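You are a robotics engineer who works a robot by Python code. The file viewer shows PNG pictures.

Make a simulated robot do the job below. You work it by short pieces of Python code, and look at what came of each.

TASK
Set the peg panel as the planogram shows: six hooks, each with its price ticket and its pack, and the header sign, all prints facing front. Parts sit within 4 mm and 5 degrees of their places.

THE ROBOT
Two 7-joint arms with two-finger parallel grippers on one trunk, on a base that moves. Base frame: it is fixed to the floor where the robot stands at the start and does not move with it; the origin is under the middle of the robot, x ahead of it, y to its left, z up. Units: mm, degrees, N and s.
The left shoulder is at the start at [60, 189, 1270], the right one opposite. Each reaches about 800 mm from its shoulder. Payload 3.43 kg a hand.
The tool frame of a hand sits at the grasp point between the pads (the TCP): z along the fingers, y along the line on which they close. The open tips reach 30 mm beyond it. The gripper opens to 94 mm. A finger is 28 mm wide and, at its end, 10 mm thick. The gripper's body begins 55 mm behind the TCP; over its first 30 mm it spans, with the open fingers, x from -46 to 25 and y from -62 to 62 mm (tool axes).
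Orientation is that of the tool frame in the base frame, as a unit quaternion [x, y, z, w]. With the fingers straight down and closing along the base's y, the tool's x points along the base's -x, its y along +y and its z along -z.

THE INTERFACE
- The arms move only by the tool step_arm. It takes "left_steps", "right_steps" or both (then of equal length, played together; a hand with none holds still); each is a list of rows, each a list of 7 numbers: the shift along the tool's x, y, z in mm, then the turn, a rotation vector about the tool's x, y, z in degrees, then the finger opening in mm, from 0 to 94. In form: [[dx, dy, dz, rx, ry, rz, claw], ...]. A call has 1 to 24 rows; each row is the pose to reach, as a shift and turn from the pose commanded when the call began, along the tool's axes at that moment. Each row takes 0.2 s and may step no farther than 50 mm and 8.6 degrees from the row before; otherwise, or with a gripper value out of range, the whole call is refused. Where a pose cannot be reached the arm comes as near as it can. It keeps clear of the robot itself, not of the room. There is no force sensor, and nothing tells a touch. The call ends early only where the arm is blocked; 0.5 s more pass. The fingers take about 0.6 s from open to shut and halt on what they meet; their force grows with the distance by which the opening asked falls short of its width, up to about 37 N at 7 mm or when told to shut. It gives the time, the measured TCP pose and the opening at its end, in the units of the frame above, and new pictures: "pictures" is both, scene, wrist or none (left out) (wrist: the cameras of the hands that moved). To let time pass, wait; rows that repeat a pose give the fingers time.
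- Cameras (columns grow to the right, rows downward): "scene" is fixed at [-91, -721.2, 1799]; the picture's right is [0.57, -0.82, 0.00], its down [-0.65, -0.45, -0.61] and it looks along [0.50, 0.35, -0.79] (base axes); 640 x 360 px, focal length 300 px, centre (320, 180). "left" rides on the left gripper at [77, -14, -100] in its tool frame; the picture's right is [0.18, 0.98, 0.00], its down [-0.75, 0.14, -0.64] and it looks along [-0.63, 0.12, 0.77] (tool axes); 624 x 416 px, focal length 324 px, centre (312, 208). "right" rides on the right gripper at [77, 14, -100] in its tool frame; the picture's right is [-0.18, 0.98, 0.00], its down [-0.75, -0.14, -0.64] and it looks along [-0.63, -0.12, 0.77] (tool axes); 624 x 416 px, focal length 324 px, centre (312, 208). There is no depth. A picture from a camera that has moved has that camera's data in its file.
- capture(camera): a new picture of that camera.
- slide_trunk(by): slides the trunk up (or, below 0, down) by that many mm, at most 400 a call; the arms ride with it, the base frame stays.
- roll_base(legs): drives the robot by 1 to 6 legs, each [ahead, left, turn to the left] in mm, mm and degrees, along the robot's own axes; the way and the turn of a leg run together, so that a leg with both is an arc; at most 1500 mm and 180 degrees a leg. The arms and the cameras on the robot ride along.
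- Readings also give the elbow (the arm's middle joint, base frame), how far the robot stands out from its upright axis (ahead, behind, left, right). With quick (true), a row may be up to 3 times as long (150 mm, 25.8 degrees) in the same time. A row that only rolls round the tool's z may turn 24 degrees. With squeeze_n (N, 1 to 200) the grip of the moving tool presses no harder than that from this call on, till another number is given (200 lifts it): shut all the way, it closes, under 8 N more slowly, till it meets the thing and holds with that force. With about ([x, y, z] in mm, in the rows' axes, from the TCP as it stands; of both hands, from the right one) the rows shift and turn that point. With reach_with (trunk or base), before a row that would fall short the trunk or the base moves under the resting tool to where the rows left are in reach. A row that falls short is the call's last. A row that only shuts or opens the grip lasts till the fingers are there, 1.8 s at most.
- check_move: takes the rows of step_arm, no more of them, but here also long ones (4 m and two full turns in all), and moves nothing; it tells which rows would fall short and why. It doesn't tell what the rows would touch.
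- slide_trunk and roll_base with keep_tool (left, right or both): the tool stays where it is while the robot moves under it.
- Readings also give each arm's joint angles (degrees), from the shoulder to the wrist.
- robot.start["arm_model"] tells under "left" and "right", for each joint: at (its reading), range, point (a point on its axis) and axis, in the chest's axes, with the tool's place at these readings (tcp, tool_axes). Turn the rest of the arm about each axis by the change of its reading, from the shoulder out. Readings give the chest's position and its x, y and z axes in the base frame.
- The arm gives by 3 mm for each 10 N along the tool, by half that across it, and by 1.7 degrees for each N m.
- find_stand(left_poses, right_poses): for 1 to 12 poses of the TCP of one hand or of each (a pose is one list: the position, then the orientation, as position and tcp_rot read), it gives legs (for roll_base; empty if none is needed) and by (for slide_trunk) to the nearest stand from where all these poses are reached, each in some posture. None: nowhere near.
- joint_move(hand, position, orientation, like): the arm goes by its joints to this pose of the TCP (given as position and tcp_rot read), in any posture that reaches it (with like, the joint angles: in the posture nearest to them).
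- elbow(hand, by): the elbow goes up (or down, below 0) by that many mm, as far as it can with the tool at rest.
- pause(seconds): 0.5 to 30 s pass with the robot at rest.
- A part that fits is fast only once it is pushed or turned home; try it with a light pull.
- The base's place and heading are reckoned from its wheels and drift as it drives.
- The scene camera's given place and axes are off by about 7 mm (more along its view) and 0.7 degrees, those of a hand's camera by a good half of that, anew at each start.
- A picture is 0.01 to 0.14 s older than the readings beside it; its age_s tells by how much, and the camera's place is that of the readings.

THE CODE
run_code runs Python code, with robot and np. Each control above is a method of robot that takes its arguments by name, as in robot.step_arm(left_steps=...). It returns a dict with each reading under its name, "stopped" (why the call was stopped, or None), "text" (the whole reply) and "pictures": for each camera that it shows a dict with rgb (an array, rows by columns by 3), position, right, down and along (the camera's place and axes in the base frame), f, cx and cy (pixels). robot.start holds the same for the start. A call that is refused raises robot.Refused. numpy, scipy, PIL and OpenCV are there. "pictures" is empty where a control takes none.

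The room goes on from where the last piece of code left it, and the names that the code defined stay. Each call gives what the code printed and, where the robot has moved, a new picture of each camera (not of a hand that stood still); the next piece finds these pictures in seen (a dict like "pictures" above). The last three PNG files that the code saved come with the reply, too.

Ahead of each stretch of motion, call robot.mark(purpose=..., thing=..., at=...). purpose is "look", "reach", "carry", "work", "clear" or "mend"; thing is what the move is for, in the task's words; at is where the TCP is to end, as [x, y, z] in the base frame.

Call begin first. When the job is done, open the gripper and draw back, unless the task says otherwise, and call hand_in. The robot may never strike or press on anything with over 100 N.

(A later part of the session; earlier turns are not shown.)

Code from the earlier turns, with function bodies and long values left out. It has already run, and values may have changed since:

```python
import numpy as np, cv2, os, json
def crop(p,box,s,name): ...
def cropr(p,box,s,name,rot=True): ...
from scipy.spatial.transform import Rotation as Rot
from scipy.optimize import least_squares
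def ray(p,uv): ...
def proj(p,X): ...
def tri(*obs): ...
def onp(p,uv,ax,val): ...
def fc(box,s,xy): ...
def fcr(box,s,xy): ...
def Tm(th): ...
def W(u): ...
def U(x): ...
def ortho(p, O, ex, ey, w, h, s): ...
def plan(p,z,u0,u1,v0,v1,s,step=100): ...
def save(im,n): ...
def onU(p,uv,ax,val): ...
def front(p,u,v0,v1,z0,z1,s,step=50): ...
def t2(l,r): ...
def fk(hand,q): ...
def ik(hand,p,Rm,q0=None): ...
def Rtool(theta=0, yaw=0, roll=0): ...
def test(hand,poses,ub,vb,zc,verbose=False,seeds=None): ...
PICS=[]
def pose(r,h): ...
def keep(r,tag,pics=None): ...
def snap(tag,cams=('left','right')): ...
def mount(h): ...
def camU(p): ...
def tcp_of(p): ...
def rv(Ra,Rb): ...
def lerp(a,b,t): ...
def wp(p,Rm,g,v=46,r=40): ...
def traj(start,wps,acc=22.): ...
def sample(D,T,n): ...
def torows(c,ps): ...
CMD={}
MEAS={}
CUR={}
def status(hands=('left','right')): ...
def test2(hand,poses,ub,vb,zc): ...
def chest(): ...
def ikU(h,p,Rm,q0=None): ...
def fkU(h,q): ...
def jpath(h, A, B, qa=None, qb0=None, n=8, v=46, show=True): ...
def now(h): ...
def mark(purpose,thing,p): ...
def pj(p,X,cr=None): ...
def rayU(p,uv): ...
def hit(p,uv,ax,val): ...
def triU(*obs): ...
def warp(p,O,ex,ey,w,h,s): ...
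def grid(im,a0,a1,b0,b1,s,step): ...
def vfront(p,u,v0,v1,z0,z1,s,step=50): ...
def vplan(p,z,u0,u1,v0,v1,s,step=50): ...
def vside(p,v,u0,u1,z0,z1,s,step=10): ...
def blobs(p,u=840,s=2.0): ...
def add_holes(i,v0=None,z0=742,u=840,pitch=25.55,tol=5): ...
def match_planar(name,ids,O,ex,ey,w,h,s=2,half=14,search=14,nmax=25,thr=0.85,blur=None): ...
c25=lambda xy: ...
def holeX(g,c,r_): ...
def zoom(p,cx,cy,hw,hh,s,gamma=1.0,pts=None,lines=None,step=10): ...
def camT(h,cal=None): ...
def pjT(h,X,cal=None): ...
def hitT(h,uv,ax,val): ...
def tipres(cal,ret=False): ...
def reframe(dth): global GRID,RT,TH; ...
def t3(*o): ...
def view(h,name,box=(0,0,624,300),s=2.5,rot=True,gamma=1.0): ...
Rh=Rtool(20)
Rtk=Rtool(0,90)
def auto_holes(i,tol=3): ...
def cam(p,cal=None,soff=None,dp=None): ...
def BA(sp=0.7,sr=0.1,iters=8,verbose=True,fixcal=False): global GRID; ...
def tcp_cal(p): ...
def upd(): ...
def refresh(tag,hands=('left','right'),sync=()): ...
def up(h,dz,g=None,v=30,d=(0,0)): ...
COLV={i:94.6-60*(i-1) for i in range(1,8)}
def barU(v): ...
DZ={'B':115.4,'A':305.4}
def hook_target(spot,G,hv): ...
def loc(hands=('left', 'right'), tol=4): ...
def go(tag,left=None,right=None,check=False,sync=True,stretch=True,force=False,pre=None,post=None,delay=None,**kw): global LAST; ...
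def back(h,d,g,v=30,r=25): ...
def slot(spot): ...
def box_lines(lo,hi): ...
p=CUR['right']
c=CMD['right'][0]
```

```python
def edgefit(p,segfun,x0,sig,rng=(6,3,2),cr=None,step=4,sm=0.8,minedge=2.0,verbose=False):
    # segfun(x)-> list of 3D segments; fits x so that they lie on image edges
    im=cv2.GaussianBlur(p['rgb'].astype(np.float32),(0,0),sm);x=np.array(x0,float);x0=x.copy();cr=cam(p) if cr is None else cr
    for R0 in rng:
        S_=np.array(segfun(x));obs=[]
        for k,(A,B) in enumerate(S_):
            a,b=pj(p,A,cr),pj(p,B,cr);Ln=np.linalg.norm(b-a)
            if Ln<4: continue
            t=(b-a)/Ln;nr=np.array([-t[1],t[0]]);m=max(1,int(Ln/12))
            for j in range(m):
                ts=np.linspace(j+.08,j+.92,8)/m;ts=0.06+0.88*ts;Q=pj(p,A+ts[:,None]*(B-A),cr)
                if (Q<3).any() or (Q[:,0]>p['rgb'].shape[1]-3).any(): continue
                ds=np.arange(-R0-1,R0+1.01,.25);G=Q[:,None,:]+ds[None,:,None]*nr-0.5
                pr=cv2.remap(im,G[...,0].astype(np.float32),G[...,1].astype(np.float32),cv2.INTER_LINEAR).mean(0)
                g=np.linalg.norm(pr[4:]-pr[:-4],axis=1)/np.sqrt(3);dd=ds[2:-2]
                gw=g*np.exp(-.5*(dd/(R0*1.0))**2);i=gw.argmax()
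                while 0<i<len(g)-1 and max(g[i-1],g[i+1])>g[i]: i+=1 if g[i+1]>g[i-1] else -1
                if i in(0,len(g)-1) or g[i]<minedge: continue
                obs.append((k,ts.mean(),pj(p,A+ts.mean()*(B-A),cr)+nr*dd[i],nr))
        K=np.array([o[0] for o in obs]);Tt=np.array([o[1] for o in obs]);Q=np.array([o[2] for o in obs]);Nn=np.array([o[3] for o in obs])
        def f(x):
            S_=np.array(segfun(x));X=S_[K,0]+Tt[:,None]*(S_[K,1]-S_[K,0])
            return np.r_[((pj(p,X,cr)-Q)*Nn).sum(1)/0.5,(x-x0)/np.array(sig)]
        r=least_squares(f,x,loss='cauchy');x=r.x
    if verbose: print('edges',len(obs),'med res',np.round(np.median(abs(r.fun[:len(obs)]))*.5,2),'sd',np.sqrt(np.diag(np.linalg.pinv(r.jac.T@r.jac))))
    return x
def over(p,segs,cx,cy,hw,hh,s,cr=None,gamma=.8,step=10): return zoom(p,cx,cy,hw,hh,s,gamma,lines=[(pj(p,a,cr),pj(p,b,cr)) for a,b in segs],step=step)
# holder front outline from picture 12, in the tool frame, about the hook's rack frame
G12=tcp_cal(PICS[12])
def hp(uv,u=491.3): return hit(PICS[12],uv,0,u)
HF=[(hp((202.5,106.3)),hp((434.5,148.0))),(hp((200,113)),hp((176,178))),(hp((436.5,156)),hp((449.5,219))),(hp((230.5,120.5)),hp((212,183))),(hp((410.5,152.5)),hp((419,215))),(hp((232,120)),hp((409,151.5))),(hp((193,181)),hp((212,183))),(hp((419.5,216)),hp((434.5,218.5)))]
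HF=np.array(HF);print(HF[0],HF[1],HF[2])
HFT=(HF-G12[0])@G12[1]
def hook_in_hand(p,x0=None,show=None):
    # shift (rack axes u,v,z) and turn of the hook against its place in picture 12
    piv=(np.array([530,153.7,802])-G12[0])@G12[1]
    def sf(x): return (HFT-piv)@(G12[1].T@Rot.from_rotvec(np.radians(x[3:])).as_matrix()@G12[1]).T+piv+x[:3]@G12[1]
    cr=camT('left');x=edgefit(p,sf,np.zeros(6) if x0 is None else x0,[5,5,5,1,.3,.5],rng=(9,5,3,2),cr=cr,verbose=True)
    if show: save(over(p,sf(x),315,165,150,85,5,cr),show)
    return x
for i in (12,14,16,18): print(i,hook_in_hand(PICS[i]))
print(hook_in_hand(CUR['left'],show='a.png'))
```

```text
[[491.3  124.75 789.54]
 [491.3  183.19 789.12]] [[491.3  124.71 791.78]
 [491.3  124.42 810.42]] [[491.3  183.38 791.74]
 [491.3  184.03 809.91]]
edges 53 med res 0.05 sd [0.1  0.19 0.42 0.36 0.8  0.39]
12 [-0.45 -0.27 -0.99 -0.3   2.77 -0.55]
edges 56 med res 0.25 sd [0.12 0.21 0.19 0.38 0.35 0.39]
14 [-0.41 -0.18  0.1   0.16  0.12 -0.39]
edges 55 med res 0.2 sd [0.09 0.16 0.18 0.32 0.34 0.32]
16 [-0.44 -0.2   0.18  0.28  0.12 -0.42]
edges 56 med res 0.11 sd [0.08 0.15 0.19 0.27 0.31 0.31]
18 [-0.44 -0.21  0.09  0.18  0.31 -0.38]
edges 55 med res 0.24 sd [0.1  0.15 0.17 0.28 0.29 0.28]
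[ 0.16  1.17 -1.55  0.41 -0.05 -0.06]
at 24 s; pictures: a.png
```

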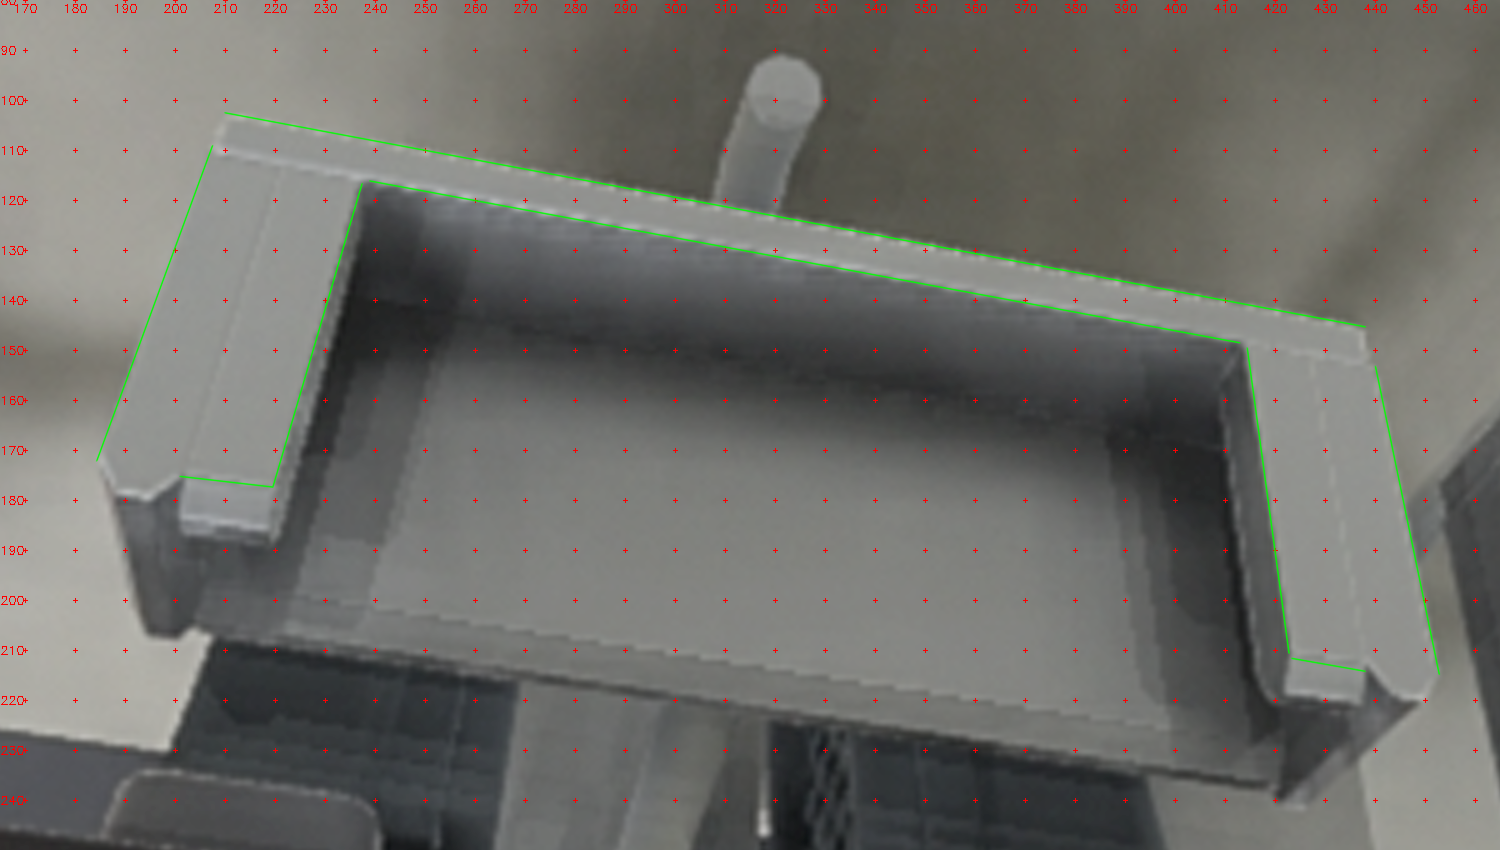

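```python
for i,a,b in ((21,(301.3,78.3),(323.0,74.0)),(25,(297.0,85.7),(319.5,81.3)),(27,(296.7,94.5),(320.3,90.2))):
    print(i,hit(PICS[i],a,2,921.7),hit(PICS[i],b,2,921.7),tcp_cal(PICS[i])[0])
HREF=np.array([-0.44,-0.2,0.15])
d=hook_in_hand(CUR['left'])[:3]-HREF
c=CMD['right'][0]
mark('work','yellow price ticket into its holder; left hand grips the hook',c+[0,0,-11])
go('ins3B2',left=[wp(CMD['left'][0]+d,Rh,24,v=4)],right=[wp(c+[0,0,-11],Rtk,0,v=5)],sync=False,post=dict(left=0,right=14))
loc(('right',),5)
print(hook_in_hand(CUR['left'])-np.r_[HREF,0,0,0])
save(zoom(CUR['right'],300,130,60,55,9,.9),'b.png')
```

```text
21 [721.49   7.88 921.7 ] [710.29   7.68 921.7 ] [717.41  36.1  987.39]
25 [721.44   8.23 921.7 ] [710.25   8.17 921.7 ] [716.21  35.87 978.88]
27 [721.56  10.14 921.7 ] [710.23  10.19 921.7 ] [716.22  36.56 970.79]
edges 55 med res 0.24 sd [0.1  0.15 0.17 0.28 0.29 0.28]
5 rows, t 26.2
ins3B2 {'left': 28, 'right': 29}
  left meas [537.91 221.98 778.11] -cmd [-0.29 -1.09  0.91] rot [ 0.21  0.2  -0.29] grip 8.5 q [33.6, 67.5, 46.3, 91.6, -15.8, -43.2, -19.8]
  right meas [715.94  38.07 960.35] -cmd [1.14 1.37 1.35] rot [ 0.15 -0.01  0.3 ] grip 13.7 q [-36.5, 63.2, 11.0, 64.9, -0.1, 40.7, -53.6]
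holes 29 24 24
  right loc [715.65  37.66 959.59] -cmd [0.85 0.96 0.59] rot [ 0.16 -0.04  0.31] dp [-0.31 -0.48 -0.81  0.03 -0.   -0.01]
edges 56 med res 0.23 sd [0.09 0.15 0.16 0.3  0.28 0.29]
[-0.29  0.25  0.02  0.53 -0.03 -0.01]
at 26 s; pictures: scene, right, left, b.png
```

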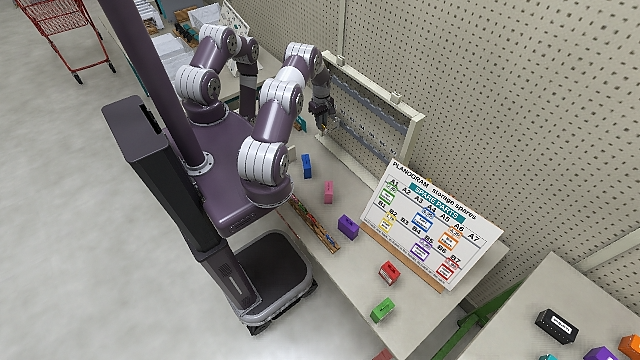

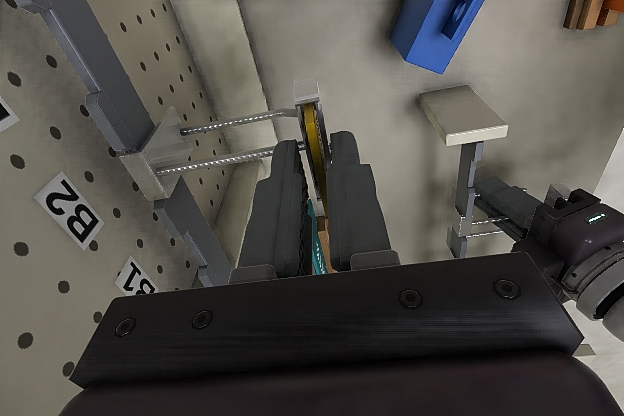

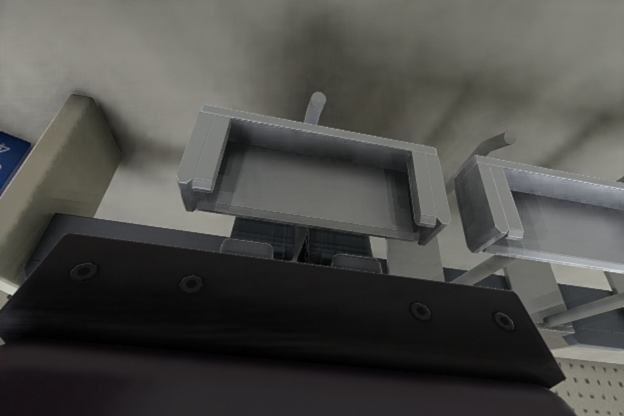

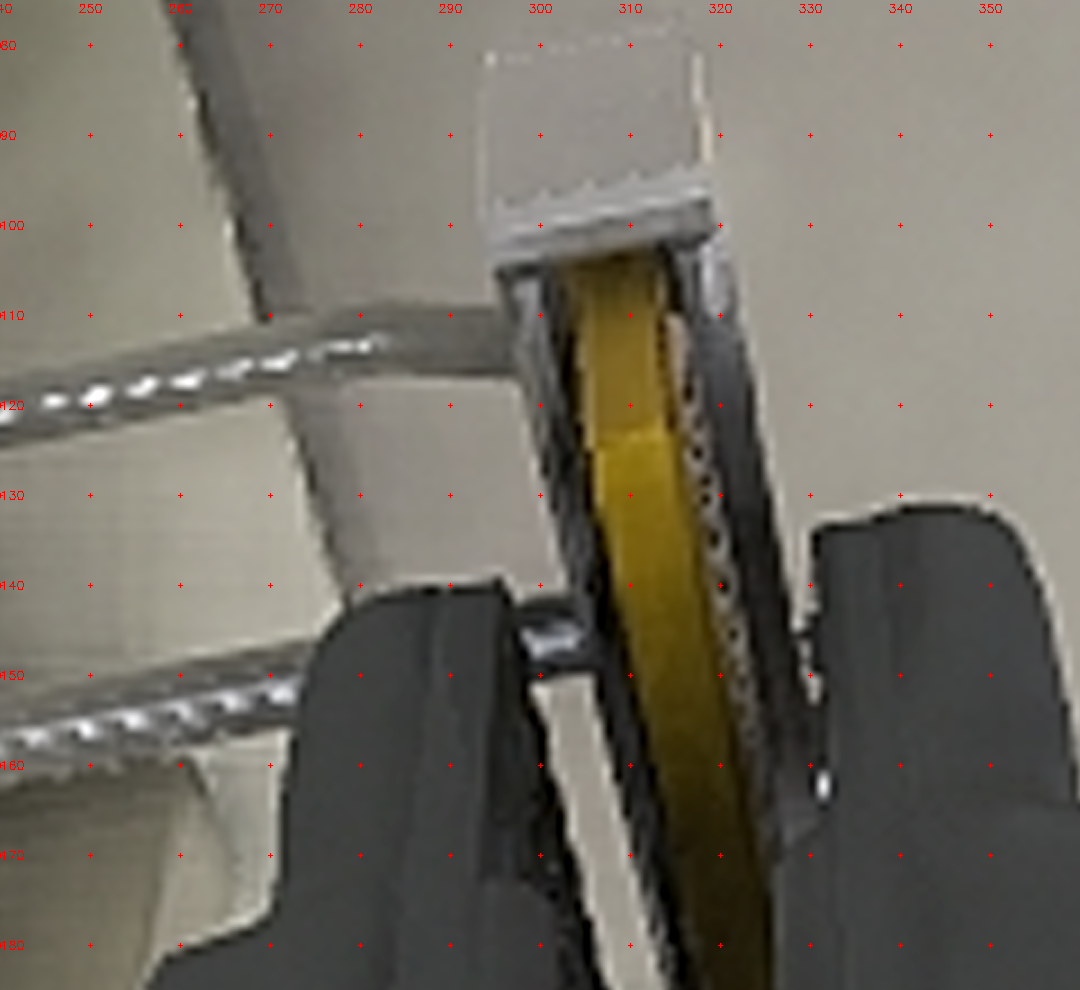

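```python
print(29,hit(PICS[29],(294,99),2,921.7),hit(PICS[29],(318.7,94.3),2,921.7))
ims=[vplan(PICS[i],921.7,700,825,-5,75,5,10) for i in (21,23,25,27,29)]
save(np.hstack(ims),'a.png')
save(np.hstack([vplan(PICS[i],938,700,730,-5,75,6,10) for i in (29,)]),'b.png')
```

```text
29 [721.47   9.01 921.7 ] [710.38   8.95 921.7 ]
at 26 s; pictures: a.png, b.png
```

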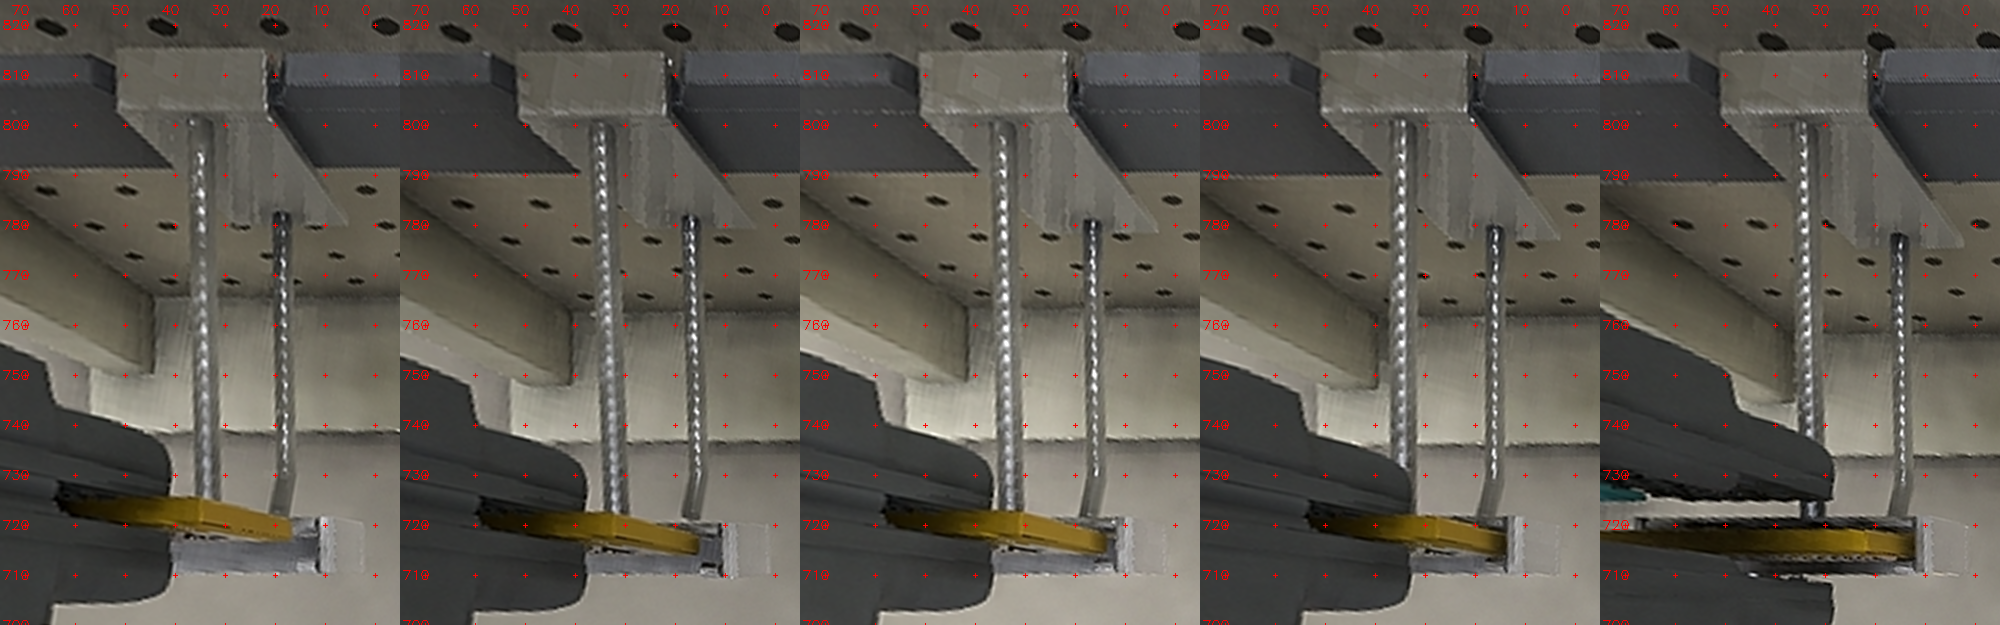

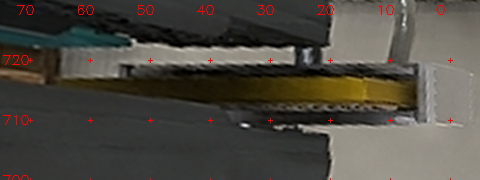

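```python
TKV=dict(orange=23,purple=-36.6,green=-156.2,red=-216,yellow=-275.8,blue=-335.7)
pl=[up('left',25,0,14),up('left',70,0,30)]
pr=[up('right',50,14,25),wp([520,-25,940],Rtk,20),wp([468.7,TKV['purple']-1,850],Rtk,20,r=25),wp([468.7,TKV['purple']-1,806],Rtk,20,v=25)]
mark('reach','purple price ticket; left hand lifts the hook',pr[-1]['p'])
go('prePu',left=pl,right=pr,stretch=False)
print(hook_in_hand(CUR['left'])-np.r_[HREF,0,0,0])
loc(('right',))
save(zoom(CUR['right'],315,150,55,75,8,.7),'b.png')
```

```text
12 rows, t 29.9
prePu {'left': 30, 'right': 31}
  left meas [539.65 221.76 849.14] -cmd [ 1.74 -0.22  1.03] rot [-0.02 -0.01  0.12] grip 8.5 q [33.5, 52.5, 47.3, 105.1, -15.9, -42.6, -19.6]
  right meas [468.72 -40.87 807.66] -cmd [ 0.02 -3.27  1.66] rot [-0.15  0.08 -0.08] grip 19.7 q [-54.0, 46.1, 66.0, 69.2, -1.5, -1.2, -35.0]
edges 56 med res 0.24 sd [0.09 0.15 0.16 0.27 0.25 0.29]
[-0.34  0.19  0.15  0.08 -0.01 -0.11]
holes 31 0 0
  right loc [468.72 -40.87 807.66] -cmd [ 0.02 -3.27  1.66] rot [-0.15  0.08 -0.08] dp None
at 30 s; pictures: scene, right, left, b.png
```

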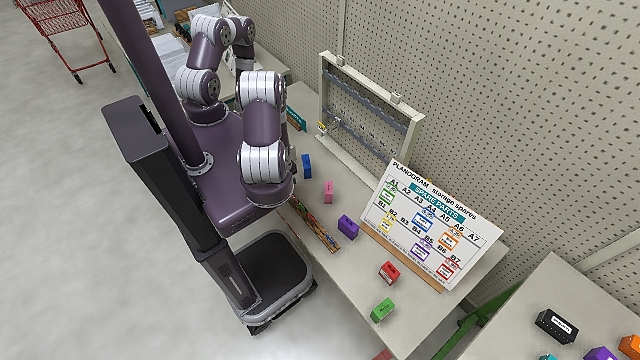

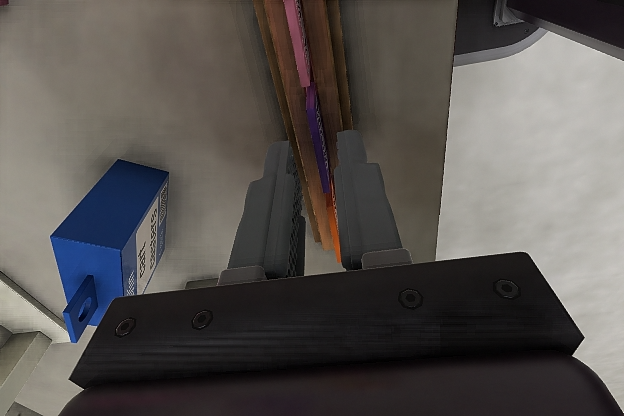

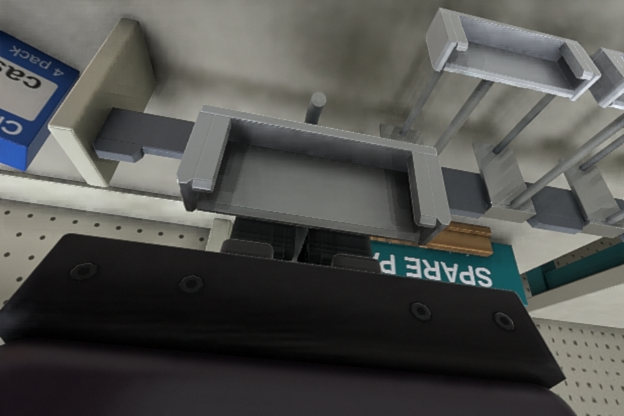

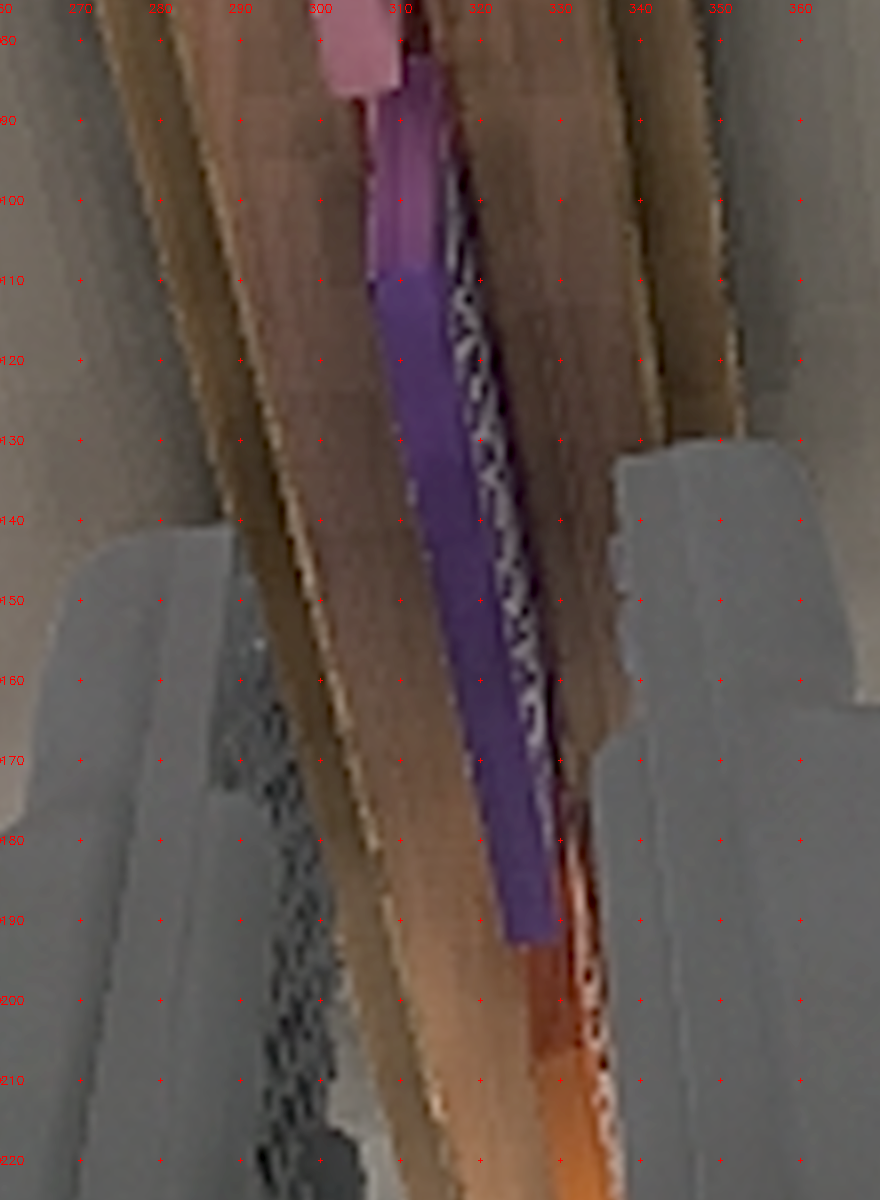

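```python
def ticket_move(near,far):
    h='right';p0,R0=MEAS[h]
    zt=p0[2]-762.8
    def f(x): return np.r_[(pjT(h,x)-near)/.4,(pjT(h,x+[-50.85,0,0])-far)/.4,(x[2]-zt)/.8]
    r=least_squares(f,[24,0,zt]);x=r.x
    d=R0@(x-np.array([24.33,0.0,18.72]));print('ticket near corner in tool',x,'z by reading',zt,'res',r.fun,'move',d)
    return d
d=ticket_move(np.array([310.4,109.0]),np.array([326.6,193.0]))
P0=MEAS['right'][0]+d
mark('reach','purple price ticket',P0)
go('grPu',right=[wp(P0+[0,0,14],Rtk,18,v=15,r=4),wp(P0,Rtk,16,v=12)],post=dict(right=0))
save(zoom(CUR['right'],312,125,30,45,12,.7),'b.png')
```

```text
ticket near corner in tool [19.91 -0.23 44.96] z by reading 44.86072908050676 res [-0.17 -0.05  0.21  0.08  0.12] move [  0.16   4.39 -26.24]
5 rows, t 31.4
grPu {'left': 32, 'right': 33}
  right meas [468.7  -35.89 780.23] -cmd [-0.18  0.6  -1.19] rot [-0.04  0.04 -0.04] grip 2.7 q [-54.5, 53.0, 64.3, 64.1, -1.4, -1.4, -34.6]
at 31 s; pictures: scene, right, b.png
```

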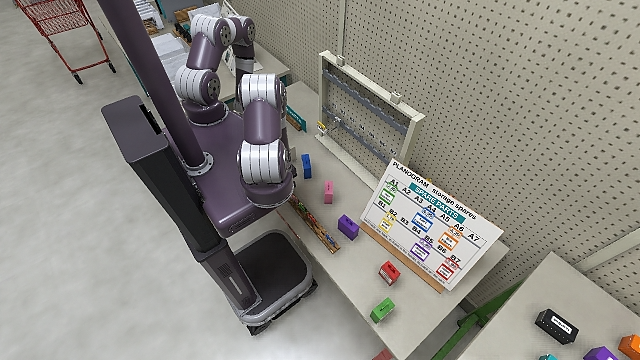

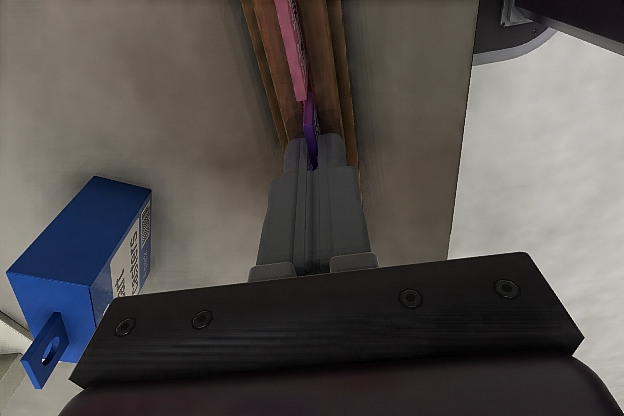

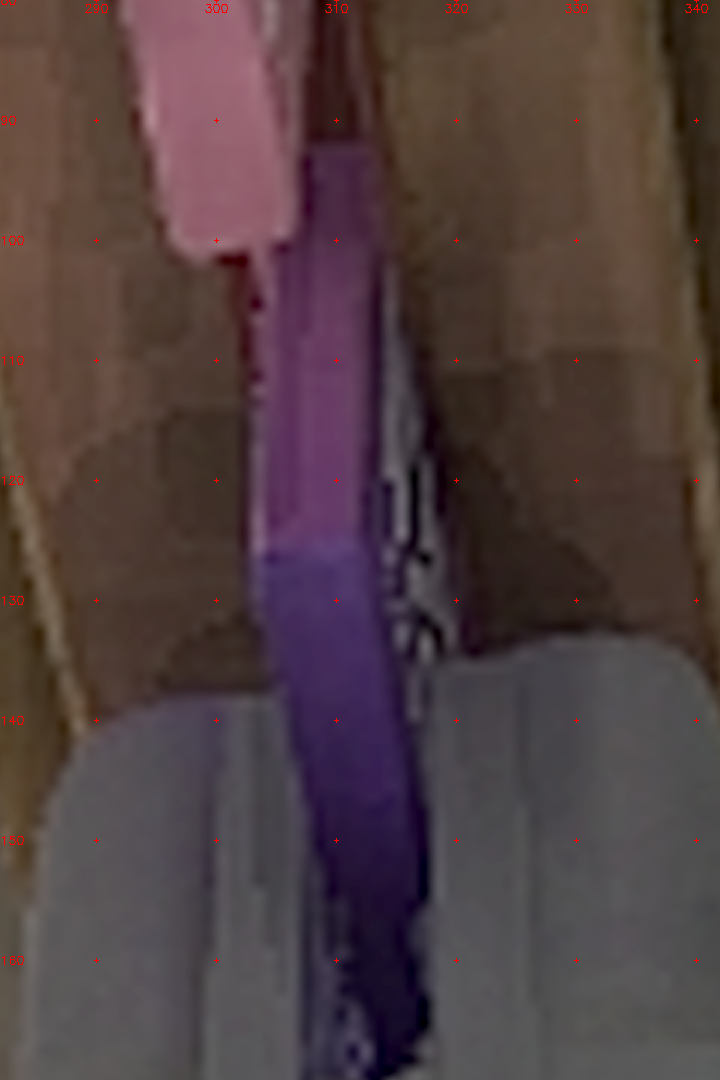

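```python
HOOKG=np.array([537.85,153.7,778.87])   # TCP against the hook's rack place, for the reference grip
def hook_T(spot,x):
    v=COLV[int(spot[1])]
    return HOOKG+np.array([barU(v)-584.5+1.3,v-153.7,DZ[spot[0]]-0.3])-(x[:3]-HREF)
xh=hook_in_hand(CUR['left']);T=hook_T('B5',xh);print(T)
pl=jpath('left',now('left'),(T+[-28,0,30],Rh,0),qb0=[-35,55,20,75,-40,15,70])
for w in pl: print(np.round(w['p']),np.round(rv(Rh,w['R'])))
```

```text
edges 55 med res 0.24 sd [0.09 0.16 0.17 0.3  0.3  0.31]
[ 760.61 -145.59  893.82]
left qb [-36.  54.  30.  70. -49.  15.  83.] err 0.0 [[579, 194, 846], [614, 161, 845], [645, 123, 848], [673, 79, 854], [697, 31, 864], [716, -22, 878], [728, -81, 898], [733, -146, 924]]
[579. 194. 846.] [ 4.  1. -0.]
[614. 161. 845.] [ 7.  4. -0.]
[645. 123. 848.] [8. 6. 1.]
[673.  79. 854.] [8. 8. 1.]
[697.  31. 864.] [6. 8. 2.]
[716. -22. 878.] [4. 7. 2.]
[728. -81. 898.] [1. 5. 1.]
[ 733. -146.  924.] [-0.  0. -0.]
at 31 s; pictures: none, as the robot has not moved
```

```python
pl=[wp([590,130,905],Rh,0),wp([630,-110,920],Rh,0,r=60),wp(T+[-26,0,30],Rh,0)]
pr=[up('right',50,0,22),wp([530,-230,930],Rtk,0,r=60),wp([695,-298,1060],Rtk,0)]
ok=go('x',left=pl,right=pr,delay=dict(left=3),stretch=False,check=2)
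```

```text
x 15 rows: every row is in reach
0 [[540, 222, 849], [469, -36, 792]]
1 [[540, 222, 849], [469, -36, 813]]
2 [[540, 222, 849], [471, -44, 834]]
3 [[545, 212, 855], [482, -79, 852]]
4 [[560, 185, 872], [494, -116, 872]]
5 [[579, 149, 893], [506, -154, 891]]
6 [[593, 108, 906], [518, -191, 910]]
7 [[601, 63, 909], [538, -222, 933]]
8 [[609, 18, 912], [565, -244, 958]]
9 [[616, -27, 915], [598, -258, 983]]
10 [[625, -72, 918], [630, -271, 1009]]
11 [[649, -110, 920], [663, -285, 1035]]
12 [[690, -130, 922], [686, -294, 1053]]
13 [[722, -141, 923], [695, -298, 1060]]
14 [[735, -146, 924], [695, -298, 1060]]
at 31 s; pictures: scene
```

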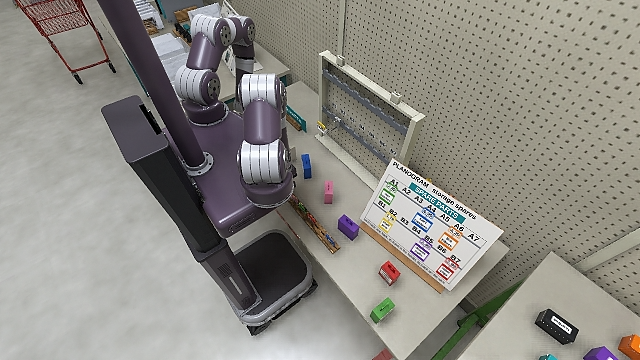

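```python
mark('carry','hook to B5',pl[-1]['p'])
go('preB5',left=pl,right=pr,delay=dict(left=3),stretch=False)
loc()
print(hook_in_hand(CUR['left'])-np.r_[HREF,0,0,0])
save(vfront(CUR['left'],805.6,-310,-30,880,940,6,10),'a.png')
```

```text
15 rows, t 35.6
preB5 {'left': 34, 'right': 35}
  left meas [ 732.73 -145.61  922.65] -cmd [-1.88 -0.02 -1.17] rot [-0.22 -0.27  0.25] grip 8.5 q [-35.9, 72.6, -9.6, 96.1, 110.5, -12.8, -76.7]
  right meas [ 696.25 -296.86 1058.38] -cmd [ 1.25  1.14 -1.62] rot [-0.13 -0.09 -0.17] grip 2.7 q [4.3, 19.6, 39.9, 85.3, -0.1, 35.3, -94.8]
holes 34 38 38
holes 35 46 48
  left loc [ 732.3  -145.56  922.21] -cmd [-2.31  0.03 -1.61] rot [-0.19 -0.21  0.26] dp [-0.35  0.11 -0.31 -0.02  0.07 -0.02]
  right loc [ 696.55 -296.61 1059.02] -cmd [ 1.55  1.39 -0.98] rot [-0.18 -0.07 -0.09] dp [ 0.29  0.31  0.68 -0.02  0.05 -0.08]
edges 54 med res 0.23 sd [0.09 0.17 0.17 0.32 0.31 0.33]
[-0.37  0.06  0.15  0.35  0.07 -0.35]
at 36 s; pictures: scene, right, left, a.png
```

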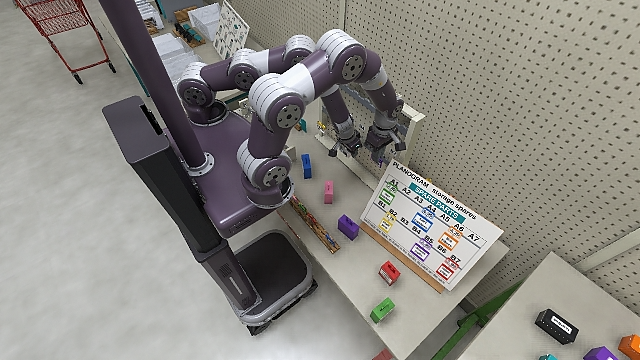

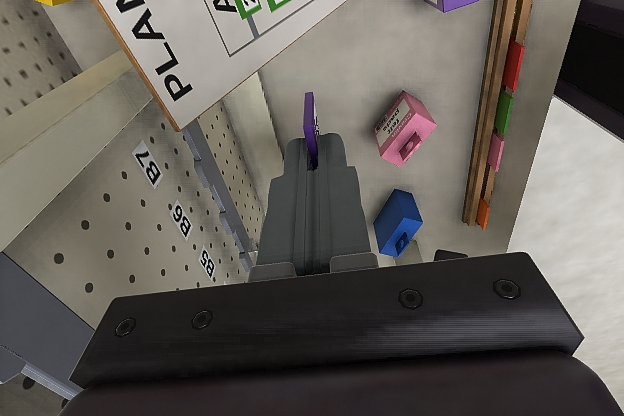

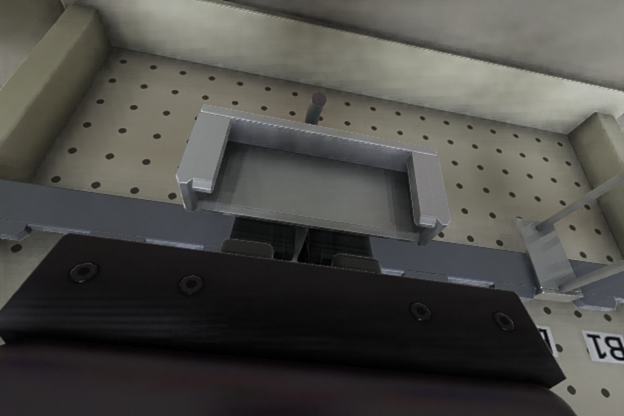

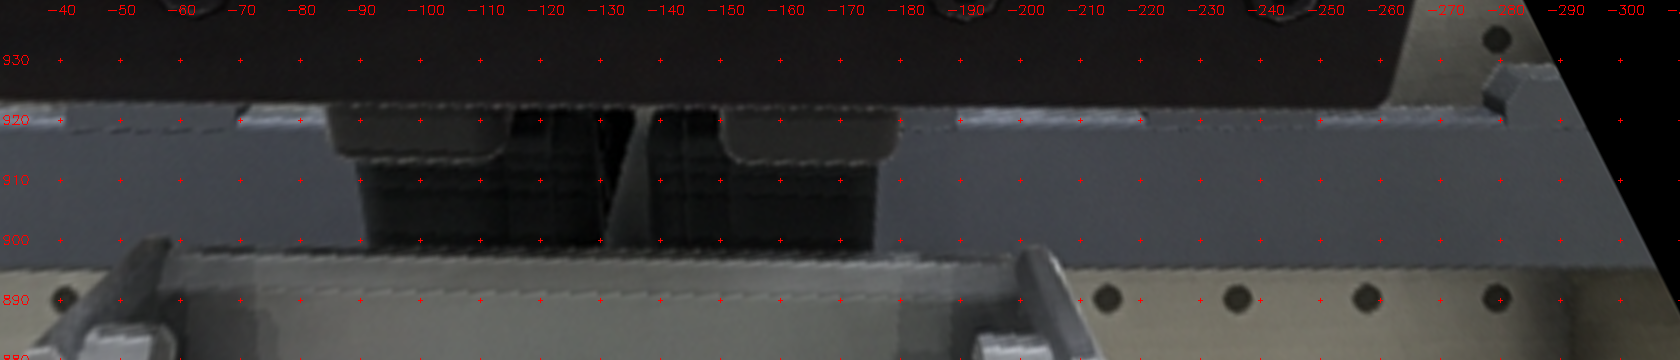

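```python
T=hook_T('B5',xh)+[-0.6,0.2,0.5]
mark('carry','hook into notch B5',T)
go('seatB5',left=[wp(T+[0,0,28],Rh,0,v=16,r=4),wp(T,Rh,0,v=10)])
loc(('left',))
print(hook_in_hand(CUR['left'])-np.r_[HREF,0,0,0])
save(zoom(CUR['right'],245,240,40,40,10,.8),'b.png')
```

```text
5 rows, t 37.0
seatB5 {'left': 36, 'right': 37}
  left meas [ 759.78 -145.63  893.9 ] -cmd [-0.23 -0.24 -0.42] rot [-0.05  0.1   0.12] grip 8.5 q [-33.6, 80.1, -11.1, 86.2, 126.0, -13.5, -94.5]
holes 36 45 45
  left loc [ 759.6  -145.29  893.82] -cmd [-0.41  0.1  -0.49] rot [-0.06  0.13  0.1 ] dp [-0.15  0.29 -0.03  0.    0.02  0.02]
edges 56 med res 0.21 sd [0.08 0.15 0.2  0.27 0.35 0.29]
[-0.42  0.01  0.18  0.26  0.2  -0.38]
at 37 s; pictures: scene, left, b.png
```

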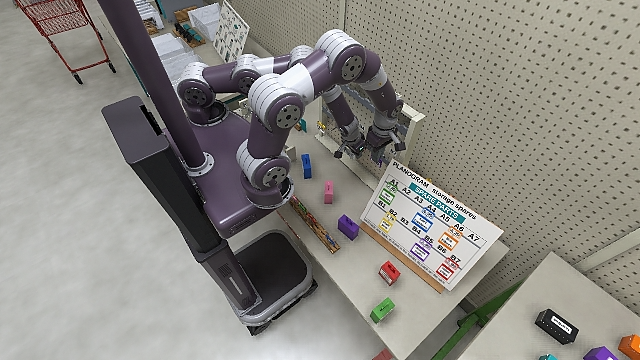

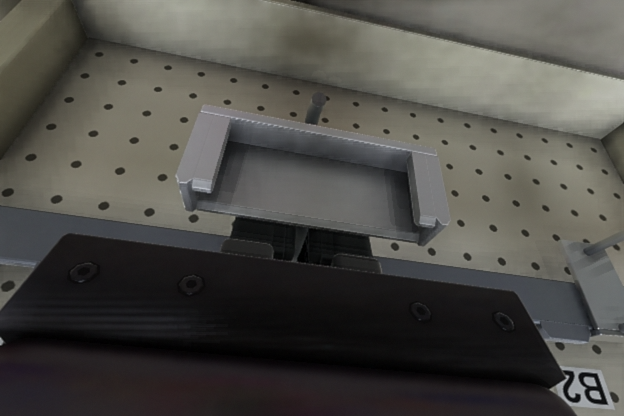

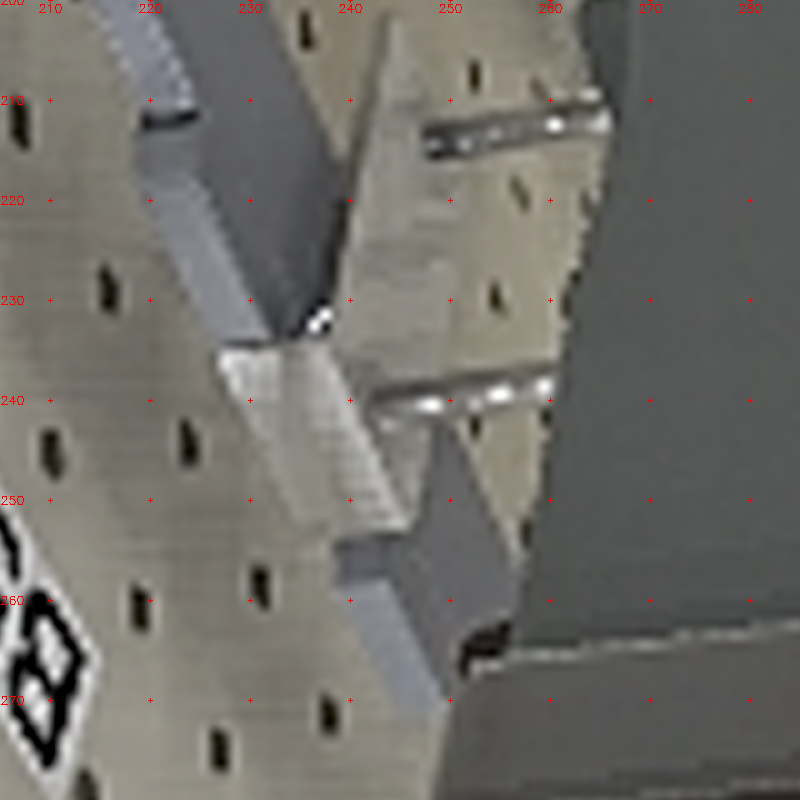

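```python
def hover(spot,dz=983-115.4): 
    v=COLV[int(spot[1])];return np.array([716.2+barU(v)-barU(34.6),v-0.5,dz+DZ[spot[0]]])
H=hover('B5')
pl=[back('left',100,24,r=20),wp([630,-60,975],Rh,24),wp([590,200,930],Rh,24,r=60),wp([520,289.7,850],Rh,24)]
pr=[wp(H+[-3,-35,50],Rtk,0,r=30),wp(H,Rtk,0,v=22)]
if go('x',left=pl,right=pr,pre=dict(left=22),delay=dict(right=9),check=2):
    mark('carry','purple price ticket to B5; left hand lets go of the hook',H)
    go('tkB5',left=pl,right=pr,pre=dict(left=22),delay=dict(right=9))
    loc(('right',),5);loc(tol=4)
    save(np.hstack([zoom(CUR['right'],310,85,22,26,18,1.0,step=5),vplan(CUR['right'],921.7,700,825,-185,-105,7.49,10)[:936]]),'a.png')
```

```text
x 18 rows: every row is in reach
0 [[760, -145, 894], [694, -297, 1058]]
1 [[756, -145, 905], [694, -297, 1058]]
2 [[746, -145, 931], [694, -297, 1058]]
3 [[737, -145, 958], [694, -297, 1058]]
4 [[723, -141, 983], [694, -297, 1058]]
5 [[691, -114, 983], [694, -297, 1058]]
6 [[658, -85, 979], [694, -297, 1058]]
7 [[633, -51, 973], [694, -297, 1058]]
8 [[622, -9, 966], [694, -297, 1058]]
9 [[616, 34, 959], [694, -297, 1058]]
10 [[609, 76, 951], [695, -288, 1056]]
11 [[602, 119, 944], [699, -266, 1051]]
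12 [[595, 161, 936], [705, -231, 1044]]
13 [[583, 200, 921], [711, -196, 1035]]
14 [[564, 233, 900], [714, -174, 1020]]
15 [[542, 262, 875], [715, -161, 1005]]
16 [[526, 282, 857], [716, -151, 990]]
17 [[520, 290, 850], [717, -146, 983]]
18 rows, t 42.0
tkB5 {'left': 38, 'right': 39}
  left meas [519.4  285.7  849.14] -cmd [-0.6  -4.   -0.86] rot [ 0.04  0.11 -0.06] grip 24.3 q [50.8, 46.7, 54.0, 95.6, -29.1, -32.6, -23.4]
  right meas [ 719.49 -146.79  983.5 ] -cmd [ 2.87 -0.89  0.5 ] rot [-0.12  0.05 -0.09] grip 2.7 q [-16.0, 36.6, 38.6, 72.6, 0.0, 32.2, -74.5]
holes 39 44 46
  right loc [ 719.58 -146.5   983.88] -cmd [ 2.96 -0.6   0.88] rot [-0.16 -0.02 -0.06] dp [ 0.13  0.16  0.28  0.07  0.04 -0.02]
holes 38 5 5
holes 39 44 46
  left loc [519.49 286.07 849.14] -cmd [-0.51 -3.63 -0.86] rot [ 0.03  0.12 -0.1 ] dp [ 0.1   0.29  0.01 -0.    0.    0.05]
  right loc [ 719.58 -146.48  983.88] -cmd [ 2.96 -0.58  0.88] rot [-0.16 -0.02 -0.06] dp [ 0.13  0.18  0.29  0.07  0.04 -0.03]
at 42 s; pictures: scene, right, left, a.png
```

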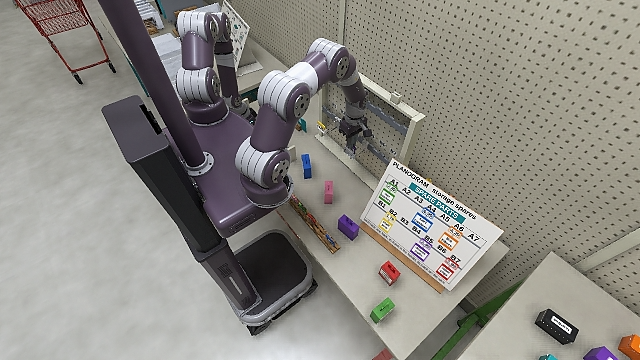

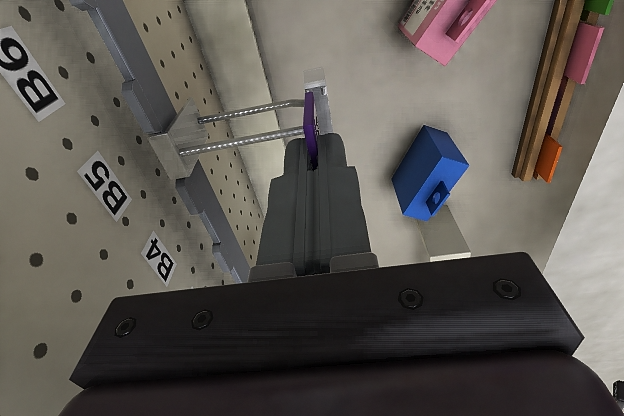

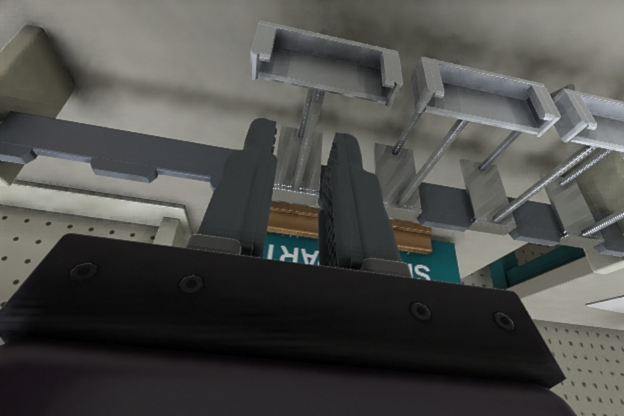

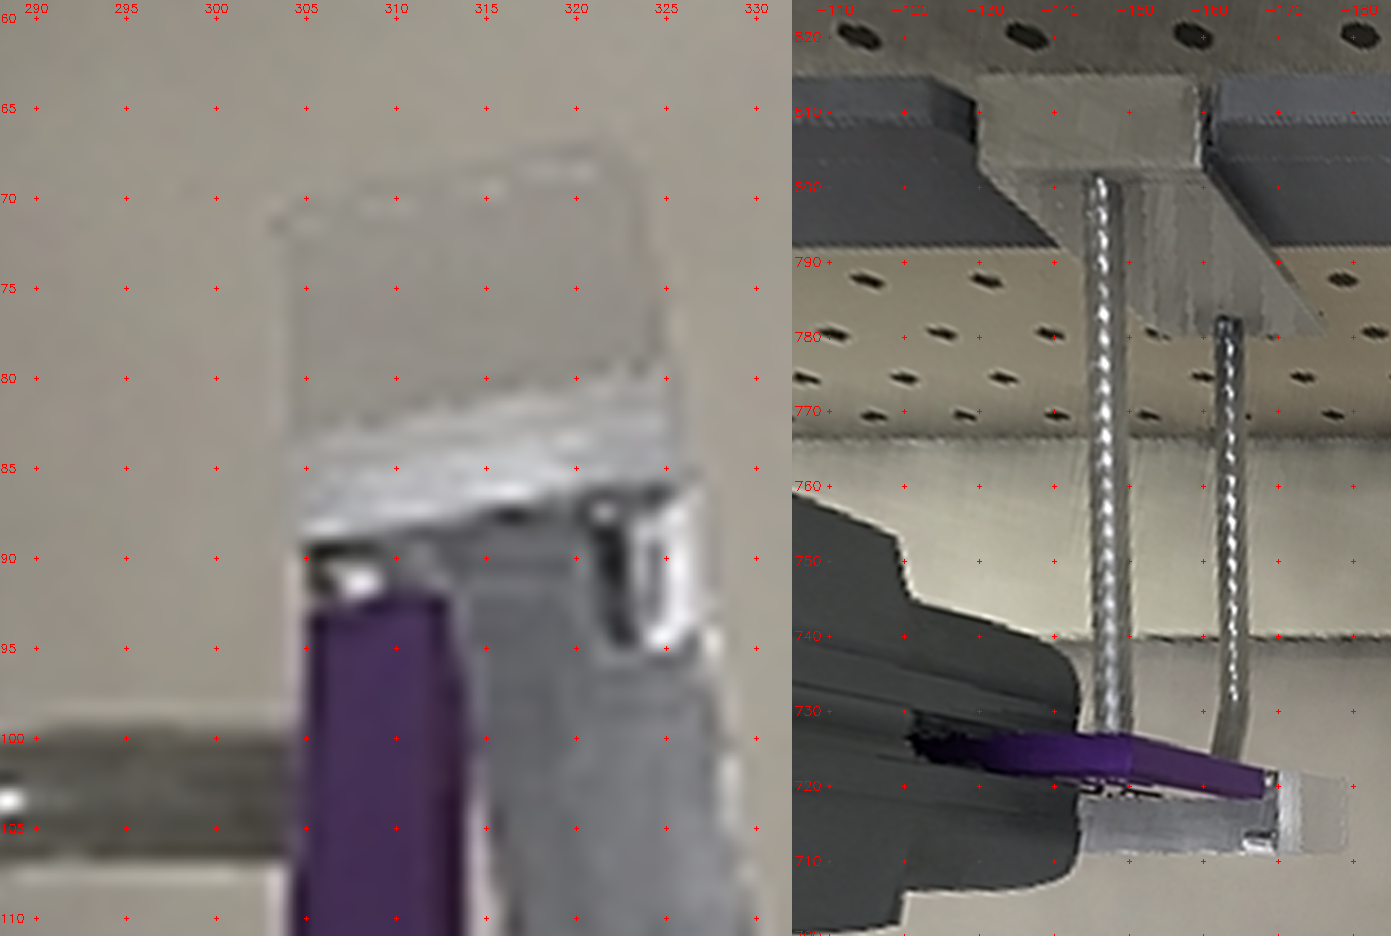

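```python
def slot_fix(spot,a,b,tk,p=None):
    p=p or CUR['right'];z=921.7-115.4+DZ[spot[0]]
    A,B=hit(p,a,2,z),hit(p,b,2,z);w=(A+B)/2
    tp,tR=tcp_cal(p);c=tp+tR@hitT('right',tk,2,53.2)
    print('wall',A,B,'len',np.linalg.norm(A-B).round(2),'ticket corner',c,'diff',c-w)
    return w,c
slot_fix('B2',(297.0,85.7),(319.5,81.3),(309.5,94.0),PICS[25])
w,c=slot_fix('B5',(304.0,83.3),(325.7,79.0),(309.0,92.3))
def rack_hook(p,hv,show=None):
    # hook place on the rack from a pre-grasp picture
    def sf(x): return HF+np.array([0,hv-153.7,0])+x
    x=edgefit(p,sf,np.zeros(3),[3,3,1.0],rng=(8,4,2,2),verbose=True)
    if show:
        q=pj(p,sf(x).mean((0,1)));save(over(p,sf(x),q[0],q[1],90,50,7),show)
    return x
print(rack_hook(PICS[10],153.7),rack_hook(PICS[20],221.7),rack_hook(CUR['left'],289.7,'b.png'))
```

```text
wall [721.45   8.2  921.7 ] [710.24   8.14 921.7 ] len 11.2 ticket corner [715.89  11.9  925.67] diff [0.04 3.73 3.97]
wall [ 721.86 -172.95  921.7 ] [ 710.8  -173.09  921.7 ] len 11.07 ticket corner [ 719.53 -171.29  930.67] diff [3.2  1.73 8.97]
edges 27 med res 0.24 sd [0.28 0.11 0.52]
edges 30 med res 0.24 sd [0.23 0.1  0.4 ]
edges 28 med res 0.22 sd [0.26 0.11 0.45]
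[ 0.01 -0.24 -0.47] [-0.79 -0.08 -0.33] [ 0.25 -0.47 -0.42]
at 42 s; pictures: b.png
```

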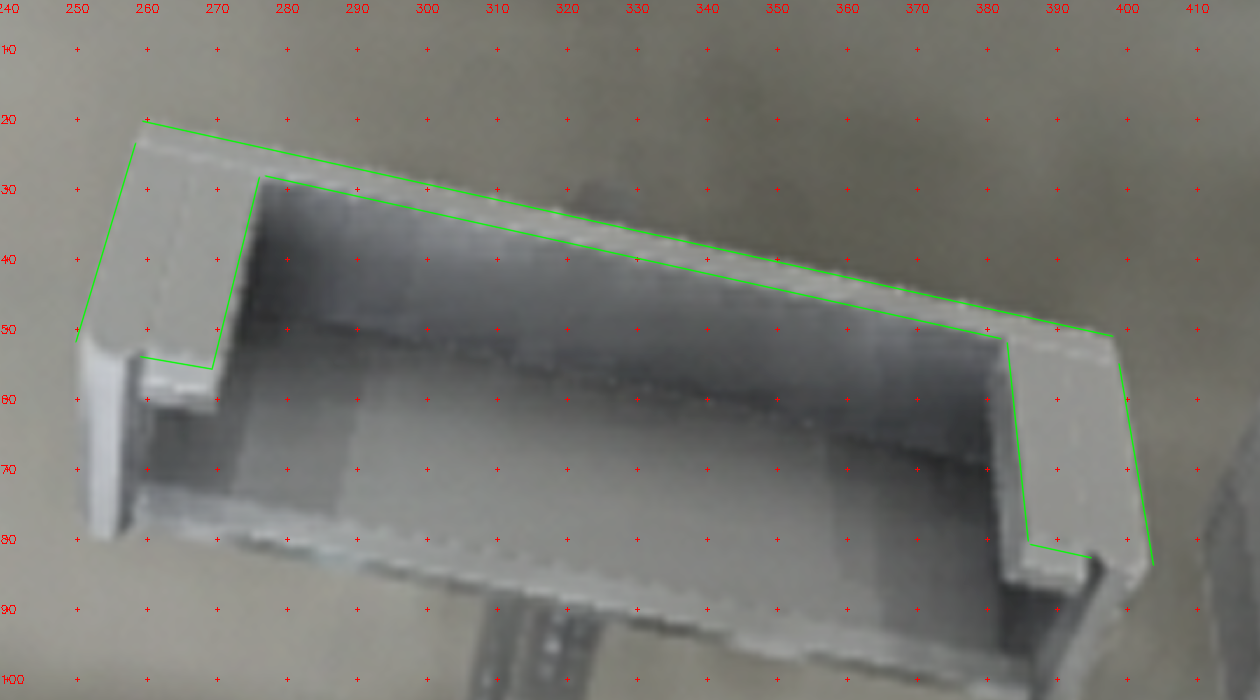

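```python
Pr=MEAS['right'][0]+np.array([0,3.8,0])-(c-w)*[1,1,0]
Gp=HOOKG+[0.25,136-0.25,0]
mark('carry','purple price ticket into its holder; left hand to the next hook',[Pr[0],Pr[1],971])
go('insB5',left=[wp([526,Gp[1],825],Rh,24,v=25,r=10),wp(Gp,Rh,24,v=20)],right=[wp([Pr[0],Pr[1],981],MEAS['right'][1],0,v=5,r=1),wp([Pr[0],Pr[1],971],MEAS['right'][1],0,v=4)])
loc(('right',),5)
xh=hook_in_hand(CUR['left']);print(xh-np.r_[HREF,0,0,0])
save(zoom(CUR['right'],310,90,22,26,18,1.0,step=5),'a.png')
```

```text
5 rows, t 43.5
insB5 {'left': 40, 'right': 41}
  left meas [539.04 291.62 780.32] -cmd [0.94 2.17 1.45] rot [ 0.19  0.15 -0.15] grip 24.3 q [47.8, 62.7, 51.0, 80.8, -28.9, -31.4, -20.4]
  right meas [ 715.92 -144.64  971.81] -cmd [-0.46 -0.22  0.81] rot [ 0.42 -0.01 -0.14] grip 2.7 q [-16.4, 37.4, 39.6, 72.8, -0.2, 29.8, -74.0]
holes 41 39 40
  right loc [ 715.66 -144.49  971.59] -cmd [-0.73 -0.07  0.59] rot [ 0.4  -0.   -0.07] dp [-0.33  0.17 -0.21 -0.01  0.02 -0.07]
edges 45 med res 0.17 sd [0.12 0.19 0.17 0.37 0.31 0.36]
[-0.35  0.05  1.06  0.56 -0.07 -0.01]
at 43 s; pictures: scene, right, left, a.png
```

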